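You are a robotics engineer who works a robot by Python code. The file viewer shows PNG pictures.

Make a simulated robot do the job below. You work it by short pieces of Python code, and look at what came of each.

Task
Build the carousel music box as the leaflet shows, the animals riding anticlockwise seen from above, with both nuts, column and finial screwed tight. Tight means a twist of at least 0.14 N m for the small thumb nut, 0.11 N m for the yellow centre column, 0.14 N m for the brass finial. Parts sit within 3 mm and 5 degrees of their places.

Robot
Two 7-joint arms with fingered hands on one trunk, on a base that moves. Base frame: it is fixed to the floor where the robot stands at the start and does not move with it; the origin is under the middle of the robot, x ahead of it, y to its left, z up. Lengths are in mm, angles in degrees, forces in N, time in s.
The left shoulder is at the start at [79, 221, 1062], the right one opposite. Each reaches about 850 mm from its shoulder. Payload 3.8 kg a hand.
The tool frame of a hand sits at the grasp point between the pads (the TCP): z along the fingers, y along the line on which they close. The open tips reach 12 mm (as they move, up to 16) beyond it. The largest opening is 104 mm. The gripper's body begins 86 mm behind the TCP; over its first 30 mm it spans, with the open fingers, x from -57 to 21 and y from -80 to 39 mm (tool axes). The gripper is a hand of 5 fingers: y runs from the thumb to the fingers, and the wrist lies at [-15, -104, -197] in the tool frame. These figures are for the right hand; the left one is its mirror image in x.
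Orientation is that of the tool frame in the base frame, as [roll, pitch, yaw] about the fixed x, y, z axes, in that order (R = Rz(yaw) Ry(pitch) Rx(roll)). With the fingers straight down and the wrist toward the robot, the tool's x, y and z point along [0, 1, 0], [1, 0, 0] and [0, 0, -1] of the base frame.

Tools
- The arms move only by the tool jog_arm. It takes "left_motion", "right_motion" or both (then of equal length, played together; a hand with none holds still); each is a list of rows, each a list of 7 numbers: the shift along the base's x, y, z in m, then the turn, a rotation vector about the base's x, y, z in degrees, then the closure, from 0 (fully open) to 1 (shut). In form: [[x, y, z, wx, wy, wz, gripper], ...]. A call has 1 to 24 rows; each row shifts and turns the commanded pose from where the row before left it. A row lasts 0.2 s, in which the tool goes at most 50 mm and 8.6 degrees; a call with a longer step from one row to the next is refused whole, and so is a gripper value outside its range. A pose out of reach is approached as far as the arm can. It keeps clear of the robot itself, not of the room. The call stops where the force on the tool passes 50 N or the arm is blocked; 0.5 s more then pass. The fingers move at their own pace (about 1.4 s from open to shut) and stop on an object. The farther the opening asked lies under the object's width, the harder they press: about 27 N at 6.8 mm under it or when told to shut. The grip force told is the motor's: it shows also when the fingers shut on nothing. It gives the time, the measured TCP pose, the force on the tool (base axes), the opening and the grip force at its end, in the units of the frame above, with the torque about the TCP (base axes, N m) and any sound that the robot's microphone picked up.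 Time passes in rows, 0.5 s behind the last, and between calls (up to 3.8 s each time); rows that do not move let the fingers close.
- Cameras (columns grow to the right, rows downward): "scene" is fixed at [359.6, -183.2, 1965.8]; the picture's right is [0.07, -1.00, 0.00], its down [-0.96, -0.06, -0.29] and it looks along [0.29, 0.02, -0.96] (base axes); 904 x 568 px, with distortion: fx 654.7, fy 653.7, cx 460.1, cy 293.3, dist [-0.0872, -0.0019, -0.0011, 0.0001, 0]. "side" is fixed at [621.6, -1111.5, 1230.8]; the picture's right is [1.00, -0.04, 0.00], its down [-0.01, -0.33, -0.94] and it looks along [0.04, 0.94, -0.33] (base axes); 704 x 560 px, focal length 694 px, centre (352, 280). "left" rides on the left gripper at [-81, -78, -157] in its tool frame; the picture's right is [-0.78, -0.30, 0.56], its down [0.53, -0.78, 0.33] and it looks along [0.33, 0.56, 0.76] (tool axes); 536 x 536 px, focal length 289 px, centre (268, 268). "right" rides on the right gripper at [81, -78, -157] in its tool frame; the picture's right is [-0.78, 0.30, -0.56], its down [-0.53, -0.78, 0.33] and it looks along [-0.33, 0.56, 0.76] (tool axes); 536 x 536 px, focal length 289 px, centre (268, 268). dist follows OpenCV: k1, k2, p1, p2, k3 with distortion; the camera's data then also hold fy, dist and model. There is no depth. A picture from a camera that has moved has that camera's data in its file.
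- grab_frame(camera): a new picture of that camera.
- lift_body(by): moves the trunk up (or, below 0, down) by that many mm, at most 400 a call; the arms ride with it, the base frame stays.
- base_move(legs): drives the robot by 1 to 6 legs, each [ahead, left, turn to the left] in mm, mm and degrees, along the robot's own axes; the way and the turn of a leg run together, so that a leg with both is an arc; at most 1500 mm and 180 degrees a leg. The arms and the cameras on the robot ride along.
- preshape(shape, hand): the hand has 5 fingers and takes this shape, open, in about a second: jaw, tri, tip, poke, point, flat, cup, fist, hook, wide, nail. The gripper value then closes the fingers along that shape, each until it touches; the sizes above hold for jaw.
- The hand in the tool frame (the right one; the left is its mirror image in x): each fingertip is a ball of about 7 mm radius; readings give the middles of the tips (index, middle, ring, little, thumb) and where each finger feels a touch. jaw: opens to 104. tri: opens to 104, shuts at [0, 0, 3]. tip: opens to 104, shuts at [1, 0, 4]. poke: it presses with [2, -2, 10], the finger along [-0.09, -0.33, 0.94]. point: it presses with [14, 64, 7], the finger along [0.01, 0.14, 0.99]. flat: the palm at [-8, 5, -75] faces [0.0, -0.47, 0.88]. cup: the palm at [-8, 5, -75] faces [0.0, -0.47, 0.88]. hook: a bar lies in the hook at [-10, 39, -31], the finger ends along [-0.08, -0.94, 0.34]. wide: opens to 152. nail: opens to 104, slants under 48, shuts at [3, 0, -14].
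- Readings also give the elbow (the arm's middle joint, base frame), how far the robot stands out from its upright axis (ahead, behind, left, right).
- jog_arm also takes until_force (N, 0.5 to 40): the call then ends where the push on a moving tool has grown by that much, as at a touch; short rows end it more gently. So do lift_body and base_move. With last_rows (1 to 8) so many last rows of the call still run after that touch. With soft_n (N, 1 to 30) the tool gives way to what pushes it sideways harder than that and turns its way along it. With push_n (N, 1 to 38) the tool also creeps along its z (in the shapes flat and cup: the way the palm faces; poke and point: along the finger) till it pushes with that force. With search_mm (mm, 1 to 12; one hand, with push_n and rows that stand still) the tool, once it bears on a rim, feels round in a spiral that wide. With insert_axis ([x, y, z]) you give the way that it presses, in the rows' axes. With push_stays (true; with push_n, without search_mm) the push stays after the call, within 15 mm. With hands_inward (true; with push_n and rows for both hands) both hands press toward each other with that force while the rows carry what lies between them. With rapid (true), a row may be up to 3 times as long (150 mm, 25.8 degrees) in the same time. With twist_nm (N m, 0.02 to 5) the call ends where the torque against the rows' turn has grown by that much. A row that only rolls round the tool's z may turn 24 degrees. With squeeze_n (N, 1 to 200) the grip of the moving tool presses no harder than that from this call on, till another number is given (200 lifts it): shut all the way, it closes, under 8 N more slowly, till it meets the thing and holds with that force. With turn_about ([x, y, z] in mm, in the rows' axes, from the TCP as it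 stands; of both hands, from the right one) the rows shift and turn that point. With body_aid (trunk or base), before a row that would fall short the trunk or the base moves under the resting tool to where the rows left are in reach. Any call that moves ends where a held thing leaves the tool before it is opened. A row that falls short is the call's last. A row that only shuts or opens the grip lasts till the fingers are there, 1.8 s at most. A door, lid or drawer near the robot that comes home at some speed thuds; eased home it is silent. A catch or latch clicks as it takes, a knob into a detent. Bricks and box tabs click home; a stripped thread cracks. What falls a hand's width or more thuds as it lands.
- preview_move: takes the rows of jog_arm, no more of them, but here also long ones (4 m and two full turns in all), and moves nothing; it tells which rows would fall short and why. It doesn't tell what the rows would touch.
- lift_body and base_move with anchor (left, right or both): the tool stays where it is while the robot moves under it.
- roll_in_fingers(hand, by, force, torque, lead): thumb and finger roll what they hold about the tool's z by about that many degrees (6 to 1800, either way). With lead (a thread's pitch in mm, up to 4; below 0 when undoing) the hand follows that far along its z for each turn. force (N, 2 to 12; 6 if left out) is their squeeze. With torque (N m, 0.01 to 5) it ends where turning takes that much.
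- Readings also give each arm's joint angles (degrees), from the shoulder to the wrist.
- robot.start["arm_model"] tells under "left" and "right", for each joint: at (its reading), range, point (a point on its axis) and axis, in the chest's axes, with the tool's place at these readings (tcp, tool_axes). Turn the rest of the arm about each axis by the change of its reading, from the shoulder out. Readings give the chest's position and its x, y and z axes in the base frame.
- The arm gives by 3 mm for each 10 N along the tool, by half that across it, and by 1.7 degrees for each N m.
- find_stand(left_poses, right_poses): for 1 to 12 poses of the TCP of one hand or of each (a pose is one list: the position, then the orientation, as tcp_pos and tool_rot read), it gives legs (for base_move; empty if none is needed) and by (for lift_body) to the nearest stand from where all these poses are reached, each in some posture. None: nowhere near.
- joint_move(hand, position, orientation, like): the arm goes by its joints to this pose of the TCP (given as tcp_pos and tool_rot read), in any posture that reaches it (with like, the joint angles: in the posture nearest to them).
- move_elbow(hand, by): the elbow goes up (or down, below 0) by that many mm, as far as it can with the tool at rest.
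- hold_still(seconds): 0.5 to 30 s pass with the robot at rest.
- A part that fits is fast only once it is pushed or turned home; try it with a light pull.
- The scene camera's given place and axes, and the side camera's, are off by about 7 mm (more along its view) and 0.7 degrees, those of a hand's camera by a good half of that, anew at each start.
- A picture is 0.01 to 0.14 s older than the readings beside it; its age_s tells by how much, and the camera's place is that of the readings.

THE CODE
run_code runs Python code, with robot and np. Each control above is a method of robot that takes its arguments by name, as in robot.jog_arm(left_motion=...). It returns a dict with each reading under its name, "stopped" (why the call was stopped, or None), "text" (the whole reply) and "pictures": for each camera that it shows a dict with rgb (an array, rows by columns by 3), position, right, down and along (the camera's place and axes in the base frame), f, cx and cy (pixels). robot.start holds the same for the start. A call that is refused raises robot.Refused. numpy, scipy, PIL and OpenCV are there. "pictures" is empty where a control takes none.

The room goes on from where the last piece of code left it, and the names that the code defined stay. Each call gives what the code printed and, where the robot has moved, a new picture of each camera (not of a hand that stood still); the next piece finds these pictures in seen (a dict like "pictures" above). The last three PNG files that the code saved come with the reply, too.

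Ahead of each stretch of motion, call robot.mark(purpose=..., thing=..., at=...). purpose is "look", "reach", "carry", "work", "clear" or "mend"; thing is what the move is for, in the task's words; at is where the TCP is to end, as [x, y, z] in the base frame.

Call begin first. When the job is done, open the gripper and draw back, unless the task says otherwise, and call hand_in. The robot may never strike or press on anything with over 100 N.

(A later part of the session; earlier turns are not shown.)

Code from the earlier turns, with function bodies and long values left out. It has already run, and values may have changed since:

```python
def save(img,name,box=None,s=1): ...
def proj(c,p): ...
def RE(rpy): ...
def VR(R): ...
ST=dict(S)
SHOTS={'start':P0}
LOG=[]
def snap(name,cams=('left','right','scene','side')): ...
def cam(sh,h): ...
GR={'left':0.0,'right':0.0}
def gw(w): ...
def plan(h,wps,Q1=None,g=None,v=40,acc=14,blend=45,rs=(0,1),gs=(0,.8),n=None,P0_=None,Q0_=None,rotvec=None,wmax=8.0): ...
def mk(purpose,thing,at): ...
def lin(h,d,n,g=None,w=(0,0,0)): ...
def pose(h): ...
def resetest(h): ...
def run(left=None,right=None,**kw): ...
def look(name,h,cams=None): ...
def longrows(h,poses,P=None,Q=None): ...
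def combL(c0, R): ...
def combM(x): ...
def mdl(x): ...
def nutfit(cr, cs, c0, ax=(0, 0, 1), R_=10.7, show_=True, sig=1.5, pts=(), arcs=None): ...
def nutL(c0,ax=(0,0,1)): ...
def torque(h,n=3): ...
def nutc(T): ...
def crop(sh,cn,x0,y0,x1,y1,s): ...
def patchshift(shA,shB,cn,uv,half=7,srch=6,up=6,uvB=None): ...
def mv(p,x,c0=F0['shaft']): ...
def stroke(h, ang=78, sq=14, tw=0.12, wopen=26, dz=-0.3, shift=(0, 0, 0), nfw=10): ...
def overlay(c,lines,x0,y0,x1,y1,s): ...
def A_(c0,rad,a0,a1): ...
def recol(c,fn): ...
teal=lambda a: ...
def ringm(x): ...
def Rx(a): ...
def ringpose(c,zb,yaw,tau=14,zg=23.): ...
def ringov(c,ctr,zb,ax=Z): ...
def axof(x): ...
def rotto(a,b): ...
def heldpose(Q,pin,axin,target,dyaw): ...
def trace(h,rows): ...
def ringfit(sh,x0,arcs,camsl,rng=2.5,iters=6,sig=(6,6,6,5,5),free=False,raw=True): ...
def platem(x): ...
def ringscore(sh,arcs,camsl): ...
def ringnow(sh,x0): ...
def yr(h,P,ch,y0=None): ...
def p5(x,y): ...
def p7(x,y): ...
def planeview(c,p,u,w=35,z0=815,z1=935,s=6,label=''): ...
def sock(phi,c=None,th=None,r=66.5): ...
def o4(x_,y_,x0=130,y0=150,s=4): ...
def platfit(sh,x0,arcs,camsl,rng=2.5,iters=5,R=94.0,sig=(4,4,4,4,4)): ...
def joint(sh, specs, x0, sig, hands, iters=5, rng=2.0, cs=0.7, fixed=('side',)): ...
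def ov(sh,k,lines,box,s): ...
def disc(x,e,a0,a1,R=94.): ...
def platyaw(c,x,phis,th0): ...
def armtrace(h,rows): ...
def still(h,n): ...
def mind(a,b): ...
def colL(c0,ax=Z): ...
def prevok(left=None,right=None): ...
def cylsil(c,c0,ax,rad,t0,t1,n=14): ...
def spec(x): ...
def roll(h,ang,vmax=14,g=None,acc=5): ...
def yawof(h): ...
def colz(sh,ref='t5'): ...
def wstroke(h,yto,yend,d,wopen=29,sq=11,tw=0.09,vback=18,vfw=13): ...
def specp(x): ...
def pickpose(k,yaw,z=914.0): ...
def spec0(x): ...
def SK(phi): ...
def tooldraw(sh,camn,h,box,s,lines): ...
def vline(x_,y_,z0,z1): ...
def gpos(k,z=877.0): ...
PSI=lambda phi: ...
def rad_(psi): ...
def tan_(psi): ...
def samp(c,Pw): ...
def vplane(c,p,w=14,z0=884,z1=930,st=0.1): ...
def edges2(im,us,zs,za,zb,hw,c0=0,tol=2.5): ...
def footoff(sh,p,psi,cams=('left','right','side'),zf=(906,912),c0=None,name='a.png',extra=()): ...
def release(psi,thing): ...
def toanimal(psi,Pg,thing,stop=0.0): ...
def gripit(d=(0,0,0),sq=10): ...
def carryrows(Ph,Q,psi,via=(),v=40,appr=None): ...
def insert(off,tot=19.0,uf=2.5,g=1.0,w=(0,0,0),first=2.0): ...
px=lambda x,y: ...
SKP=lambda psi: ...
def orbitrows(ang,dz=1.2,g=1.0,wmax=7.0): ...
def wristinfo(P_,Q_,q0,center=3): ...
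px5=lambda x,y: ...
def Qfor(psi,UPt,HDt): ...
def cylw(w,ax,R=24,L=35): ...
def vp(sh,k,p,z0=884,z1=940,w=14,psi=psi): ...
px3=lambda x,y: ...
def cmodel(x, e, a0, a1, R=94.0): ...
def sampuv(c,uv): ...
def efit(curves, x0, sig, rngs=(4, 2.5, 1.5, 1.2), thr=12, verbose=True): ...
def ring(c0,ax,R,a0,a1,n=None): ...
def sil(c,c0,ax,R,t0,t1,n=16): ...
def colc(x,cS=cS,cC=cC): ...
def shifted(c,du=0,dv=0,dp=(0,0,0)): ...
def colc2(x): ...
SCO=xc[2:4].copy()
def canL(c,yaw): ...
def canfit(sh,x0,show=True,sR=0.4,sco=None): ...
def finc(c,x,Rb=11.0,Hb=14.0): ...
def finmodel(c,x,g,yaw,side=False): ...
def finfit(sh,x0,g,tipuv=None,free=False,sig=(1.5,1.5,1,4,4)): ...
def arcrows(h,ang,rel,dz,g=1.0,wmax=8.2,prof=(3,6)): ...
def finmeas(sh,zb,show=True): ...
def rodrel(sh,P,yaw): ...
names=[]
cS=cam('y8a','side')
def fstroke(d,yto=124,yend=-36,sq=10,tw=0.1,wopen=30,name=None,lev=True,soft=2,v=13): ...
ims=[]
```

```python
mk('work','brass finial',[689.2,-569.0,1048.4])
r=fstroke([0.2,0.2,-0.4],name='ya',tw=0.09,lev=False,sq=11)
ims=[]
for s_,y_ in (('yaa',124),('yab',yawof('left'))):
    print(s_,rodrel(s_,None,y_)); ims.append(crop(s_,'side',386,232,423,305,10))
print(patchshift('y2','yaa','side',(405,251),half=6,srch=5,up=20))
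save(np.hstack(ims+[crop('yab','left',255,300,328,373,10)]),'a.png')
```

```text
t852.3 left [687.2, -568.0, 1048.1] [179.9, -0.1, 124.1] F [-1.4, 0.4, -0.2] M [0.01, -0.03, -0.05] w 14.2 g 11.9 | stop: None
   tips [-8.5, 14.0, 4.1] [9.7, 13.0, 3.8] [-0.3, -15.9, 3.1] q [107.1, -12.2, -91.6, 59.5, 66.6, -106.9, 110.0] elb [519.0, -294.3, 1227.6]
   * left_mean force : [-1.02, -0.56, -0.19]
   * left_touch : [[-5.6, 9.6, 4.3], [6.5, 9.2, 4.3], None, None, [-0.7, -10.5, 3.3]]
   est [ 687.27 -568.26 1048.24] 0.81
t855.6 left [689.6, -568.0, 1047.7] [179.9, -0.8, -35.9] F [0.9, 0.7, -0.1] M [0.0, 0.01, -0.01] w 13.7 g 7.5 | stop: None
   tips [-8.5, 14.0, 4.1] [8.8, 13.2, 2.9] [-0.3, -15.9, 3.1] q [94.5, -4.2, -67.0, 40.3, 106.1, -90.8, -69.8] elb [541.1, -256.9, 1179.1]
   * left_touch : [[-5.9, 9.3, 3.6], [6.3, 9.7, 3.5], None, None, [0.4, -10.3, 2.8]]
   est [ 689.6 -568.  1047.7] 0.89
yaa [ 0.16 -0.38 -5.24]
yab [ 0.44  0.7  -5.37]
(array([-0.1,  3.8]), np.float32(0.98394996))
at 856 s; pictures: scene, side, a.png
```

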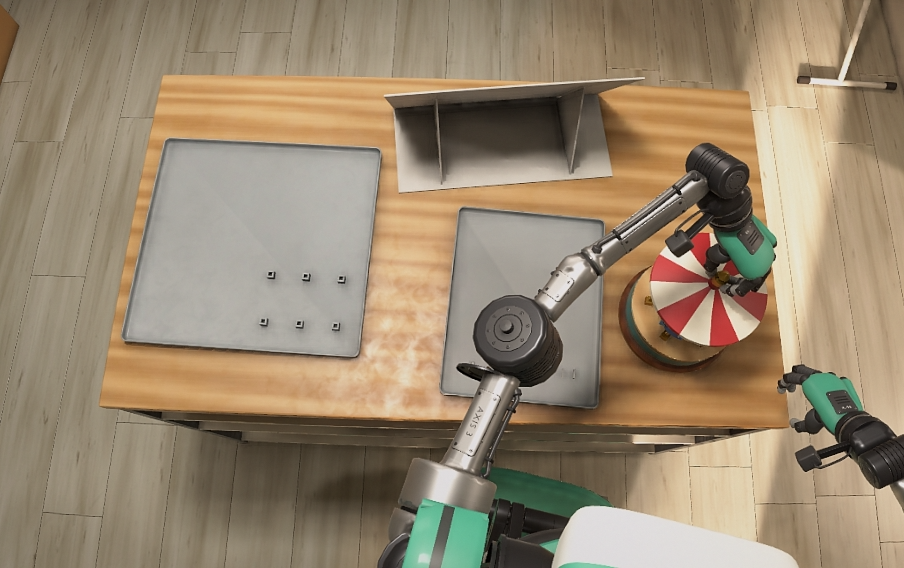

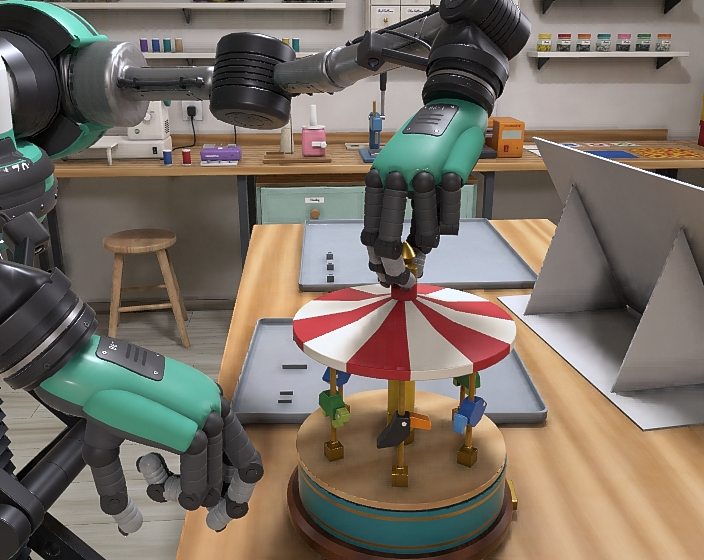

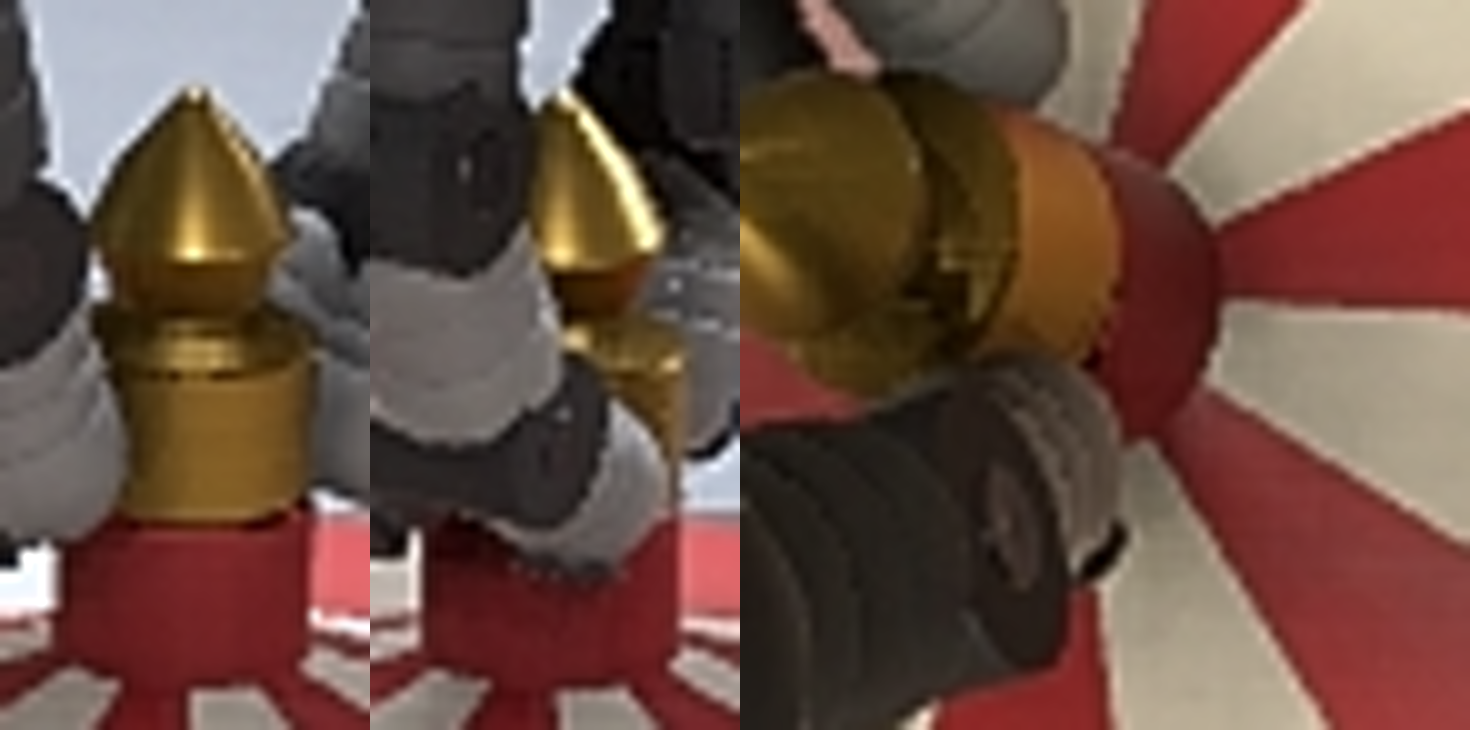

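```python
mk('work','brass finial',[689.0,-568.8,1048.2])
r=fstroke([0.1,0.0,-0.1],name='yb',yend=None,lev=False,sq=17)
print(rodrel('yba',None,124),patchshift('y2','yba','side',(405,251),half=6,srch=5,up=20))
f0=np.array(r['left_mean force']); print('f0',f0)
if np.hypot(*f0[:2])<3:
    r=run(left=roll('left',-150,8,g=1.0,acc=4),twist_nm=0.15)
    look('ybb','left'); print(r['text'][:420])
    save(np.hstack([crop('yba','side',386,232,423,305,10),crop('ybb','side',386,232,423,305,10),crop('ybb','left',245,295,318,368,10)]),'a.png')
```

```text
t860.9 left [688.8, -567.9, 1048.7] [179.8, -0.6, 124.2] F [-0.6, 0.4, 0.8] M [0.03, 0.0, -0.01] w 15.8 g 12.7 | stop: None
   tips [-9.1, 14.6, 4.2] [9.1, 13.2, 4.3] [-0.3, -15.9, 3.1] q [106.8, -12.6, -90.4, 58.8, 65.5, -108.1, 109.2] elb [519.4, -296.9, 1223.2]
   * left_mean force : [-0.16, 0.59, -0.26]
   * left_touch : [[-6.0, 10.4, 4.2], [6.3, 9.6, 4.4], None, None, [-1.3, -10.9, 2.5]]
   est [ 688.83 -568.09 1048.67] 0.81
[ 0.29 -0.9  -5.69] (array([-0.15,  4.2 ]), np.float32(0.9847162))
f0 [-0.16  0.59 -0.26]
t864.7 left [690.1, -567.1, 1048.7] [179.7, -0.8, 15.2] F [1.9, 1.4, -0.4] M [0.03, -0.04, 0.14] w 15.0 g 16.5 | stop: stopped in row 15 (left hand): the torque grew by the amount asked; the commanded pose is now the measured one
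   tips [-7.7, 14.7, 4.4] [8.9, 11.4, 3.5] [-2.3, -14.7, 2.0] q [95.5, 14.8, -77.9, 78.8, 87.2, -64.3, -1.4] elb [556.8, -162.3, 1183.7]
   * left_touch : [[-6.8, 11.7, 4.9], [5.2, 8.4, 8.2], None, None, [-2.9, -9.9, 2.4]]
   est [ 690.1 -567.1 1048.7] 0.89
time: 864.7
left_tcp_pos: [690.1, -567.1, 1048.7]
left_tool_rot: [179.7, -0.8, 15.2]
left_ft_force: [1.9, 1.4, -0.4]
left_moment: [0.03, -0.04, 0.14]
left_width: 15.0
left_grasp_force: 16.5
left_shape: tri
left_fingertips: [[-7.7, 14.7, 4.4], [8.9, 11.4, 3.5], [24.5, -5.4, -65.2], [37.0, -5.4, -71.4], [-2.3, -14.7, 2.0]]
left_touch: [[-6.8, 11.7, 4.9], [5.2, 8.4, 8.2], -, -, [-2.9, -9.9, 2.4]]
left_joint angles: [95.
at 865 s; pictures: scene, left, side, a.png
```

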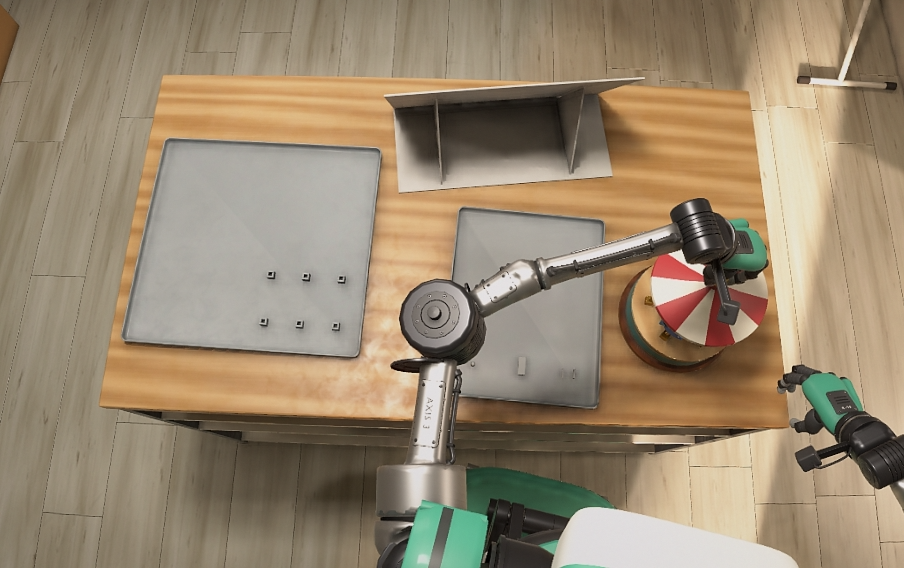

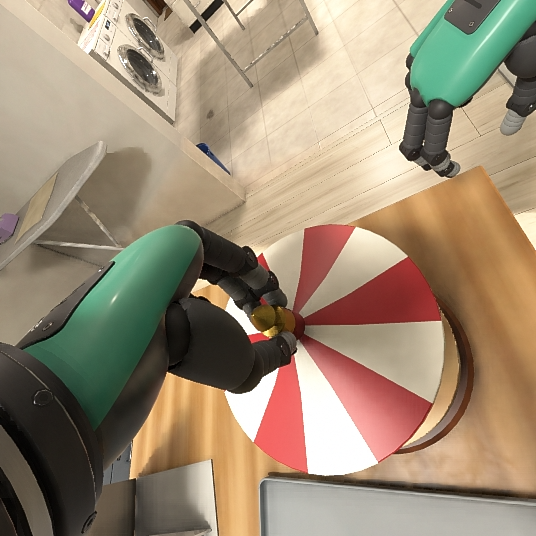

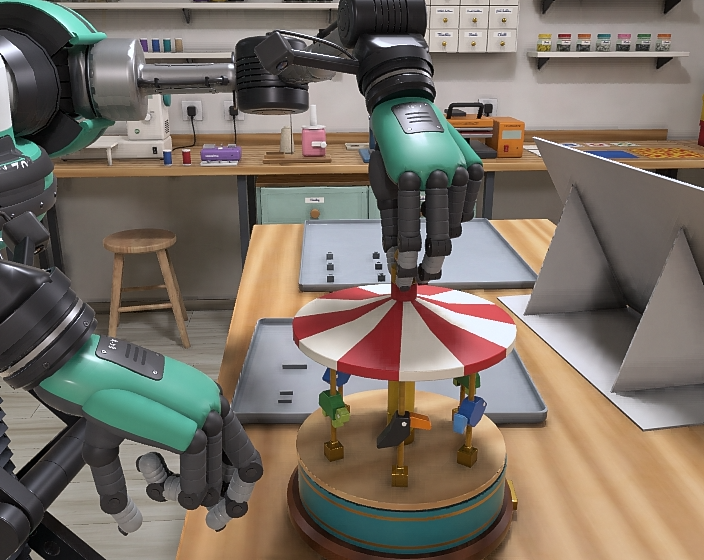

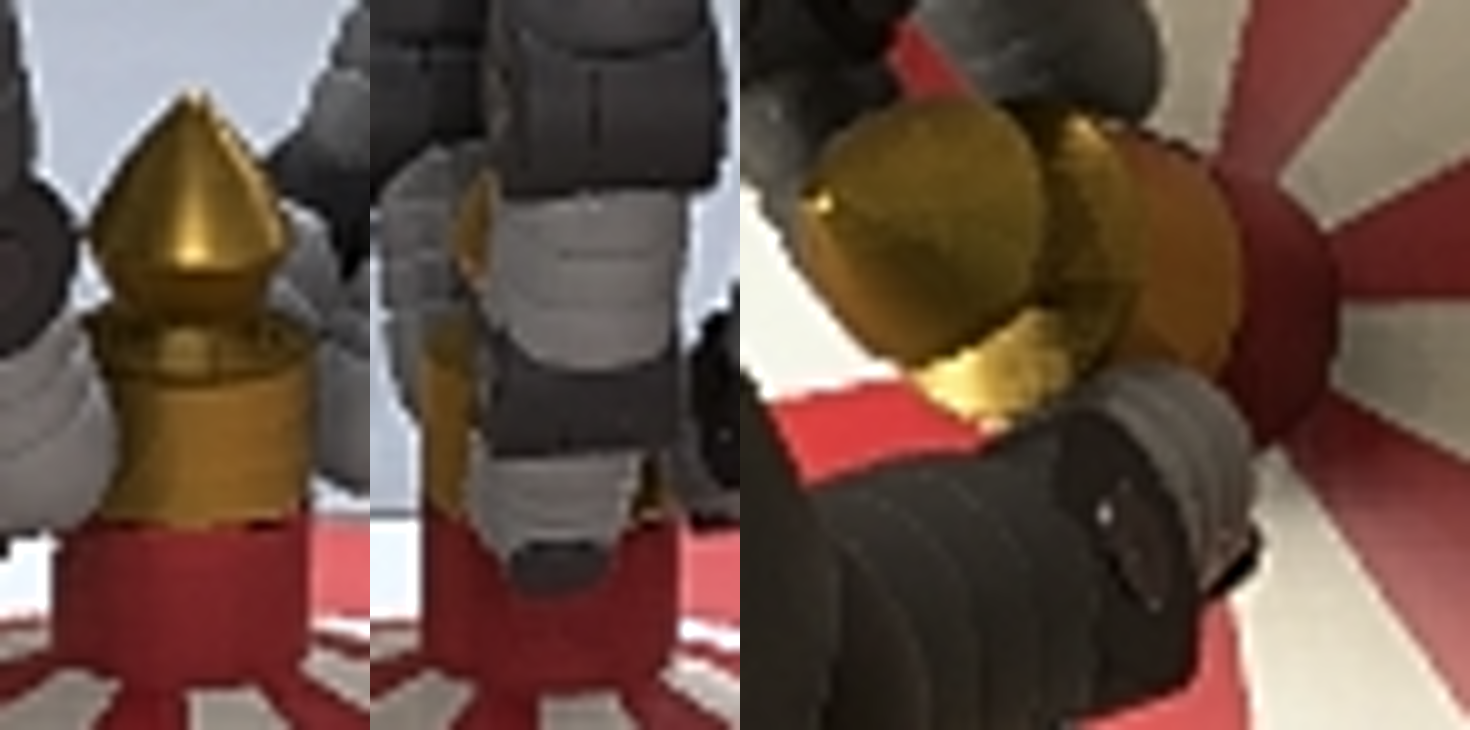

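```python
save(np.hstack([crop('yba','side',285,270,525,560,4),crop('ybb','side',285,270,525,560,4)]),'a.png')
for uv in ((400,478),(510,495),(334,452),(467,456),(403,395),(330,520)):
    print(uv,patchshift('yba','ybb','side',uv,half=9,srch=4,up=10))
def stripes(sh,cn='scene',R=70):
    c=cam(sh,cn); 
    if cn=='scene': c=shifted(c,*SCO)
    sampuv(c,np.zeros((1,2))); a=np.radians(np.arange(0,360,1.)); z=1003+(94-R)/83.5*22
    Pp=np.c_[688.3+R*np.cos(a),-569.5+R*np.sin(a),z+0*a]; col=sampuv(c,np.array(proj(c,Pp)))
    red=(col[:,0]>110)&(col[:,1]<0.5*col[:,0]); wh=(col.min(1)>120); s=red*1.0-wh*1.0
    return np.degrees(np.angle((s*np.exp(6j*a)).sum()))/6,(red|wh).mean()
for s_ in ('x4','y3','yab','yba','ybb'): print(s_,stripes(s_),stripes(s_,'side'))
print([k for k in SHOTS][:40])
```

```text
(400, 478) (array([0., 0.]), np.float32(0.9439069))
(510, 495) (array([0., 0.]), np.float32(0.9957102))
(334, 452) (array([0., 0.]), np.float32(0.9645679))
(467, 456) (array([0. , 0.1]), np.float32(0.9784411))
(403, 395) (array([0. , 0.4]), np.float32(0.9823633))
(330, 520) (array([0., 0.]), np.float32(0.99263054))
x4 (np.float64(15.031121994565515), np.float64(0.39444444444444443)) (np.float64(13.266485592148891), np.float64(0.9444444444444444))
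y3 (np.float64(12.577580520303165), np.float64(0.65)) (np.float64(12.28582705953869), np.float64(0.9277777777777778))
yab (np.float64(12.405298407998279), np.float64(0.6472222222222223)) (np.float64(12.112767667974365), np.float64(0.9027777777777778))
yba (np.float64(12.716749664789639), np.float64(0.3972222222222222)) (np.float64(13.335189262934783), np.float64(0.9361111111111111))
ybb (np.float64(8.128703005616643), np.float64(0.5583333333333333)) (np.float64(7.66491577123227), np.float64(0.9055555555555556))
['start', 'w1', 'w2', 'leaf1', 'leaf2', 'w3', 'w4', 's1', 'b0', 'b1', 'b2', 'b3', 'b4', 'b5', 'g0', 'g1', 'g2', 'g3', 'v0', 'v1', 'v2', 'v3', 'v4', 'r0', 'r1', 'r2', 'r3', 'r4', 'r5', 'c0', 'c1', 'c2', 'c3', 'c4', 'c5', 'm0', 'm1', 'm2', 'm3', 'm4']
at 865 s; pictures: a.png
```

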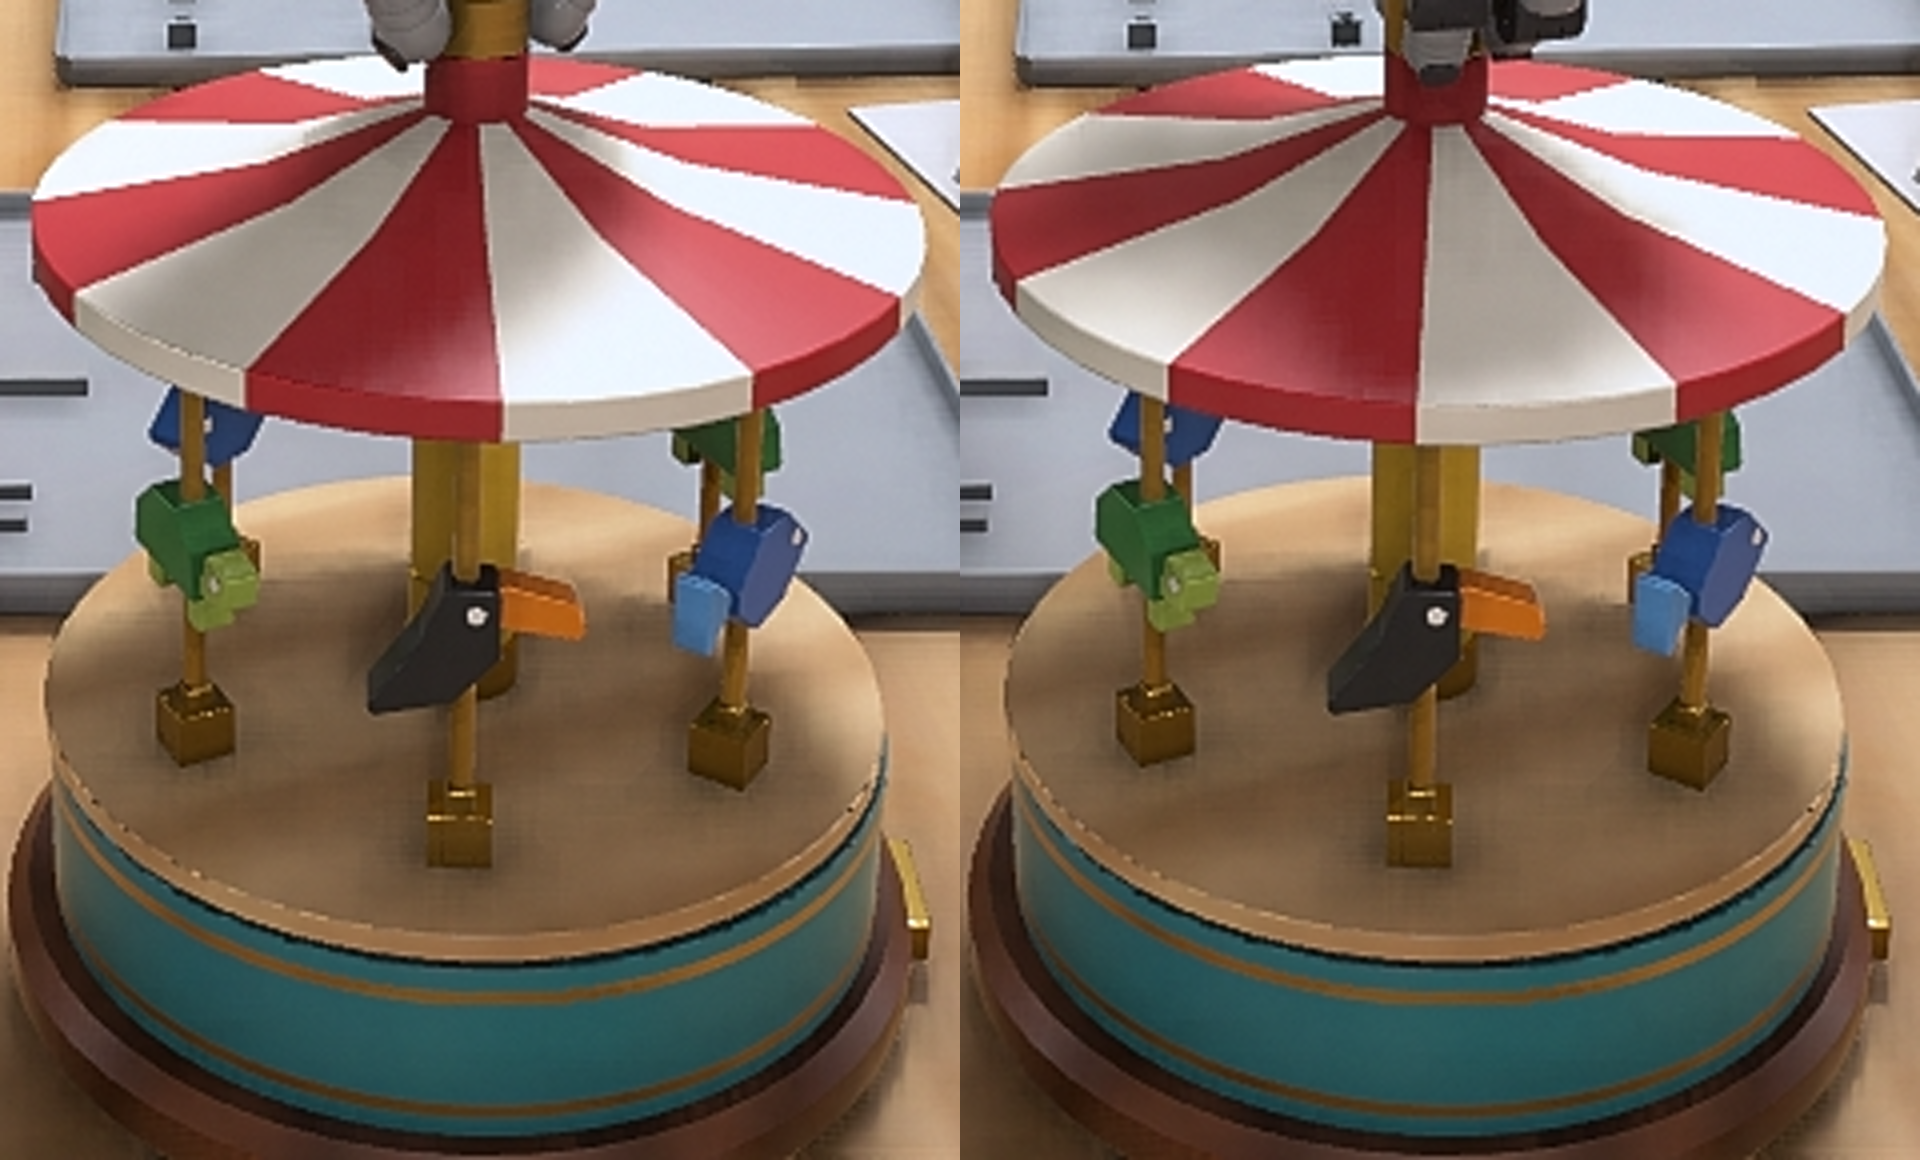

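```python
rel=rodrel('ybb',None,15); print(rel)
mk('work','brass finial',[689.4,-568.2,1049.8])
d=[float(np.clip(rel[0]*0.5,-0.5,0.5)),float(np.clip(rel[1]*0.5,-0.5,0.5)),1.2]; print(d)
r=fstroke(d,yto=60,name='yc',yend=None,lev=True,sq=19)
print(rodrel('yca',None,60))
f0=np.array(r['left_mean force']); print('f0',f0)
if np.hypot(*f0[:2])<3:
    r=run(left=roll('left',-55,9,g=1.0,acc=5),twist_nm=0.21)
    look('ycb','left'); print(r['text'][:420])
    save(np.hstack([crop('yca','side',386,232,423,305,10),crop('ycb','side',386,232,423,305,10),crop('yca','left',245,295,305,368,10),crop('ycb','left',245,295,305,368,10)]),'a.png')
    for s_ in ('yca','ycb'): print(s_,stripes(s_,'side'))
    print(patchshift('yba','ycb','side',(510,495),half=9,srch=6,up=10))
```

```text
[-2.37 -1.55 -5.25]
[-0.5, -0.5, 1.2]
t868.4 left [690.0, -568.3, 1051.1] [-179.6, -0.1, 59.7] F [1.2, -0.5, 0.4] M [-0.03, 0.01, -0.01] w 14.8 g 13.6 | stop: None
   tips [-8.9, 11.9, 3.9] [8.7, 10.1, 4.2] [0.0, -18.0, 2.3] q [103.0, 11.3, -86.0, 86.2, 65.7, -75.0, 57.6] elb [556.8, -181.1, 1213.4]
   * left_mean force : [1.14, -0.5, 0.31]
   * left_touch : [[-6.7, 7.7, 3.8], [6.5, 6.0, 3.9], None, None, [-0.8, -12.8, 1.4]]
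   est [ 689.88 -568.22 1050.42] 0.63
[-3.33 -0.81 -7.79]
f0 [ 1.14 -0.5   0.31]
t870.5 left [692.9, -570.5, 1048.8] [-180.0, -0.3, 4.9] F [4.4, 0.4, 2.2] M [-0.03, -0.12, 0.23] w 11.6 g 19.6 | stop: None
   tips [-9.7, 12.6, 4.0] [9.2, 8.1, 2.7] [-3.9, -16.3, 3.5] q [93.7, 12.2, -74.7, 72.7, 93.0, -67.7, -16.5] elb [556.4, -174.7, 1174.2]
   * left_touch : [[-7.8, 9.3, 4.1], [4.8, 6.0, 8.2], None, None, [-2.6, -12.2, 2.4]]
   est [ 691.42 -569.56 1049.8 ] 0.62
time: 870.5
left_tcp_pos: [692.9, -570.5, 1048.8]
left_tool_rot: [-180.0, -0.3, 4.9]
left_ft_force: [4.4, 0.4, 2.2]
left_moment: [-0.03, -0.12, 0.23]
left_width: 11.6
left_grasp_force: 19.6
left_shape: tri
left_fingertips: [[-9.7, 12.6, 4.0], [9.2, 8.1, 2.7], [25.1, -4.7, -67.1], [37.0, -5.7, -70.7], [-3.9, -16.3, 3.5]]
left_touch: [[-7.8, 9.3, 4.1], [4.8, 6.0, 8.2], -, -, [-2.6, -12.2, 2.4]]
left_joint angles: [93.7
yca (np.float64(8.180305232258577), np.float64(0.9361111111111111))
ycb (np.float64(6.91051515916192), np.float64(0.9138888888888889))
(array([0., 0.]), np.float32(0.9957635))
at 871 s; pictures: scene, left, side, a.png
```

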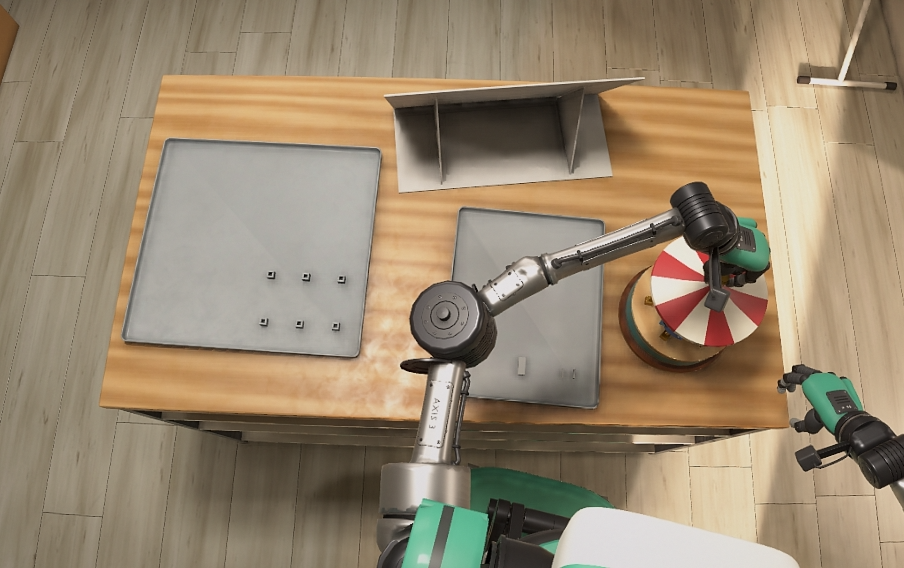

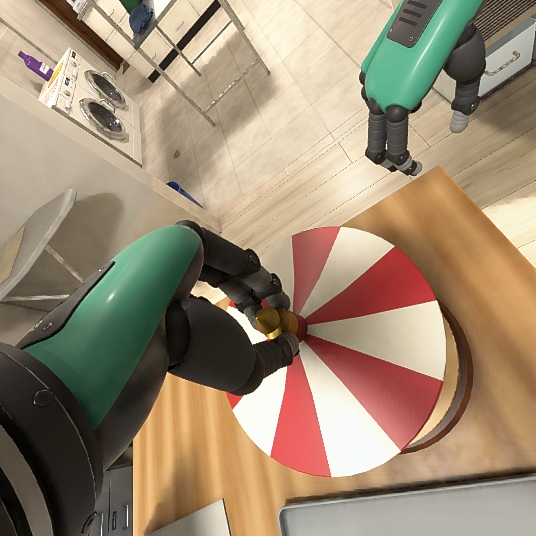

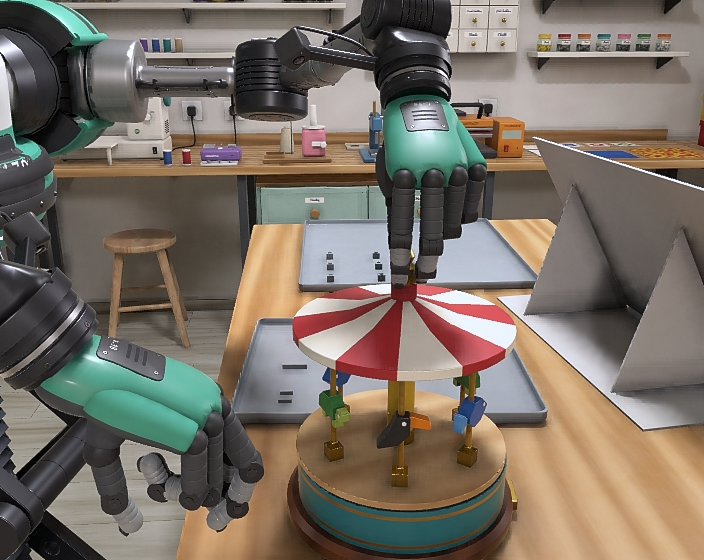

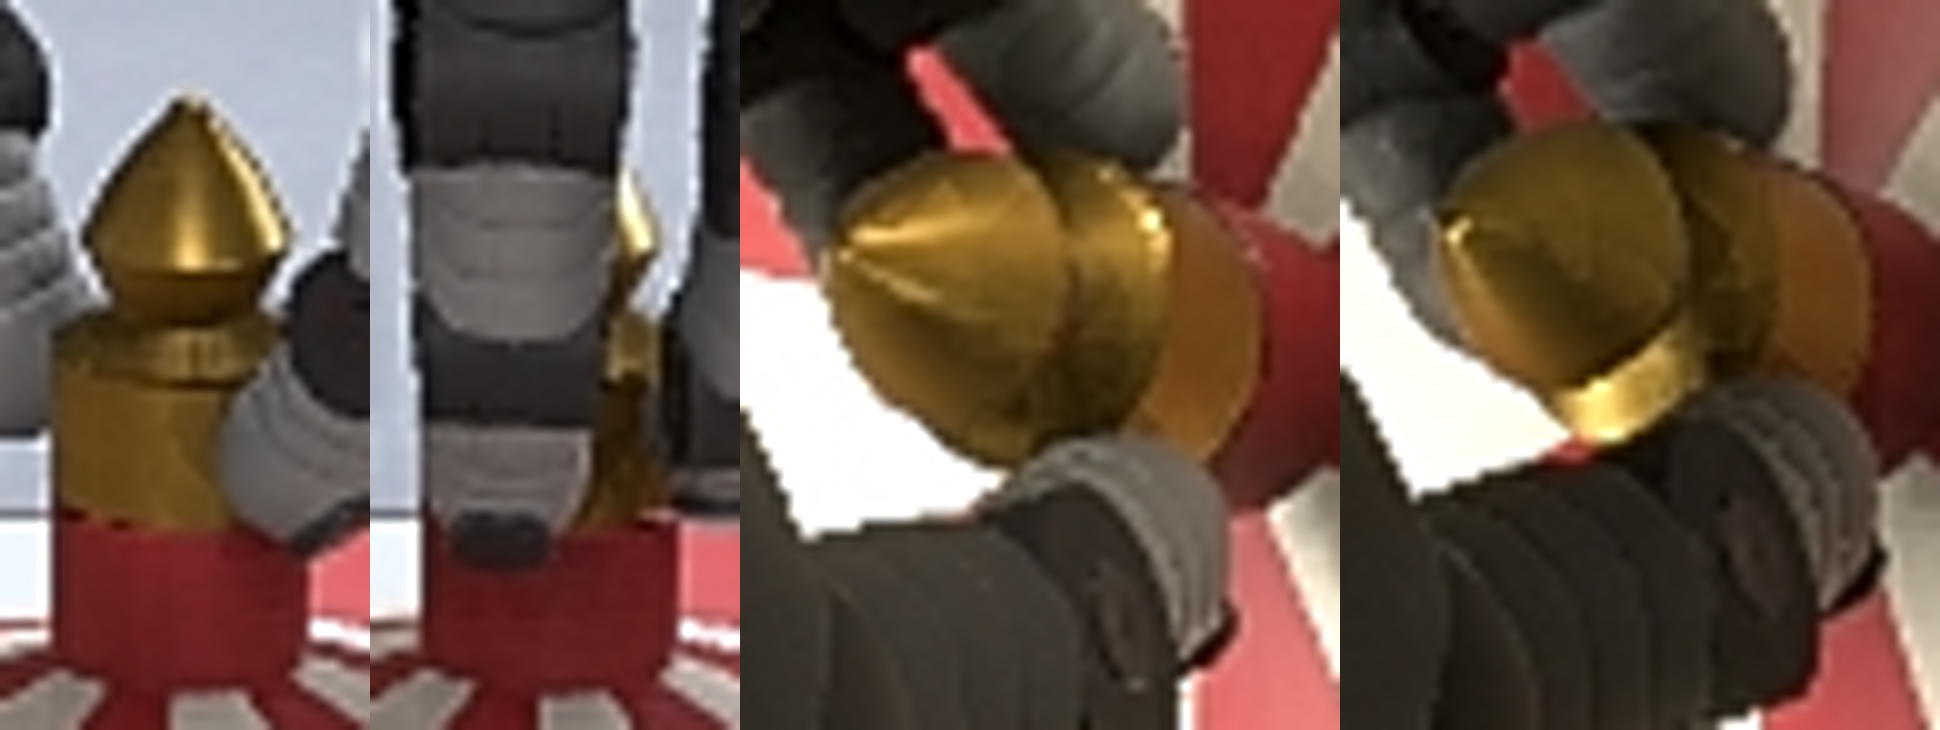

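```python
m=torque('left',2)
print(ST['left_mean force'],ST['left_touch'],ST['left_fingertips'],ST['left_moment'],ST['right_moment'])
# zero level of the left moment reading from the unloaded grips of this screwing
z=[r_['left_moment'][2] for fn,kw,r_ in LOG if fn=='jog_arm' and 'left_motion' in kw and kw.get('squeeze_n') and r_['time']>788]
print('unloaded',z,np.mean(z),np.std(z))
```

```text
Mz [0.23, 0.23, 0.06] 0.173
[5.47, -3.33, 1.03] [[-9.3, 5.7, 3.9], [7.1, 1.9, 0.5], None, None, [6.6, -4.1, -1.9]] [[-9.7, 10.1, 3.6], [9.4, 5.9, 1.7], [25.1, -4.7, -67.1], [37.0, -5.7, -70.7], [12.2, -6.5, -2.0]] [-0.05, 0.04, 0.06] [-0.01, -0.01, 0.0]
unloaded [-0.01, 0.05, -0.01, -0.03, 0.02, 0.04, 0.0, -0.05, -0.01, -0.01] -0.0010000000000000005 0.028792360097775936
at 872 s; pictures: scene, left, side
```

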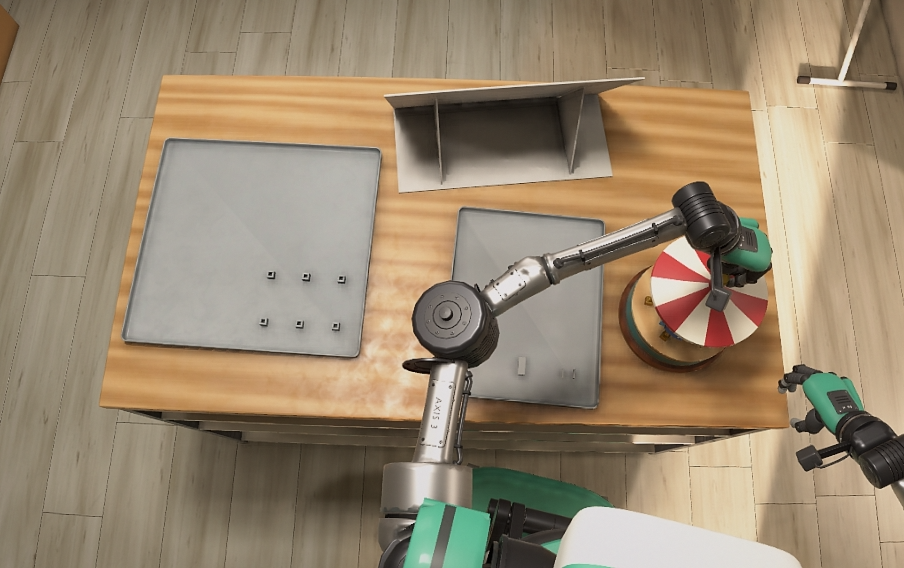

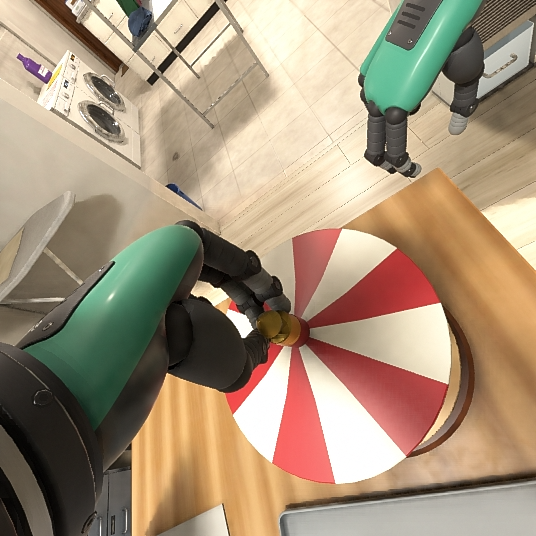

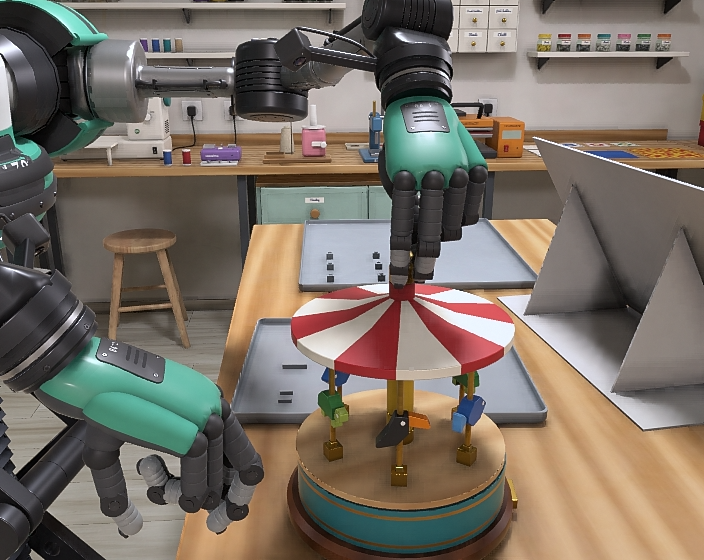

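```python
resetest('left'); P,Q=pose('left'); print(P)
wo=gw(48)
rows=[[0,0,0,0,0,0,wo]]
GR['left']=wo
tgt=[590,-400,1100]
rows+=plan('left',[[P[0],P[1],1125],tgt],Q1=RE([180,0,45]),g=gw(60),v=36,acc=9,blend=22,rs=(0.25,1),gs=(0.0,0.5))
for (p,q),rw in zip(trace('left',rows),rows): print(np.round(p,0),round(rw[6],2))
ok=prevok(left=rows); print(ok,len(rows))
if ok:
    mk('clear','brass finial',tgt)
    r=run(left=rows)
    snap('z0',('left','right','side','scene'))
    for fn,kw,r_ in LOG[-8:]: print(r_['time'],[l for l in r_['text'].split('\n') if 'sound' in l.lower() or 'heard' in l.lower() or 'crack' in l.lower()])
    save(crop('z0','side',280,220,530,560,4),'a.png')
    save(crop('z0','right',0,0,536,536,2),'b.png')
```

```text
[ 690.8 -571.8 1049.9]
[ 691. -572. 1050.] 0.54
[ 691. -572. 1058.] 0.53
[ 691. -572. 1075.] 0.52
[ 691. -572. 1100.] 0.5
[ 682. -557. 1123.] 0.47
[ 665. -528. 1119.] 0.44
[ 649. -500. 1115.] 0.42
[ 632. -471. 1110.] 0.42
[ 615. -443. 1106.] 0.42
[ 603. -421. 1103.] 0.42
[ 594. -407. 1101.] 0.42
[ 590. -400. 1100.] 0.42
True 12
t875.8 left [588.1, -395.1, 1099.3] [-179.8, 0.4, 45.1] F [-0.5, -0.6, 0.5] M [0.01, 0.0, 0.01] w 59.2 g 0.1 | stop: None
   tips [-7.8, 36.9, 4.3] [8.9, 36.3, 4.0] [0.0, -38.0, 2.7] q [102.8, 49.4, -73.5, 127.9, 80.9, -77.8, 46.0] elb [504.6, 3.7, 1208.8]
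   est [ 588.1 -395.1 1099.3] 0.89
855.6 []
860.9 []
864.7 []
868.4 []
870.5 []
871.0 []
871.5 []
875.8 []
at 876 s; pictures: scene, left, side, a.png, b.png
```

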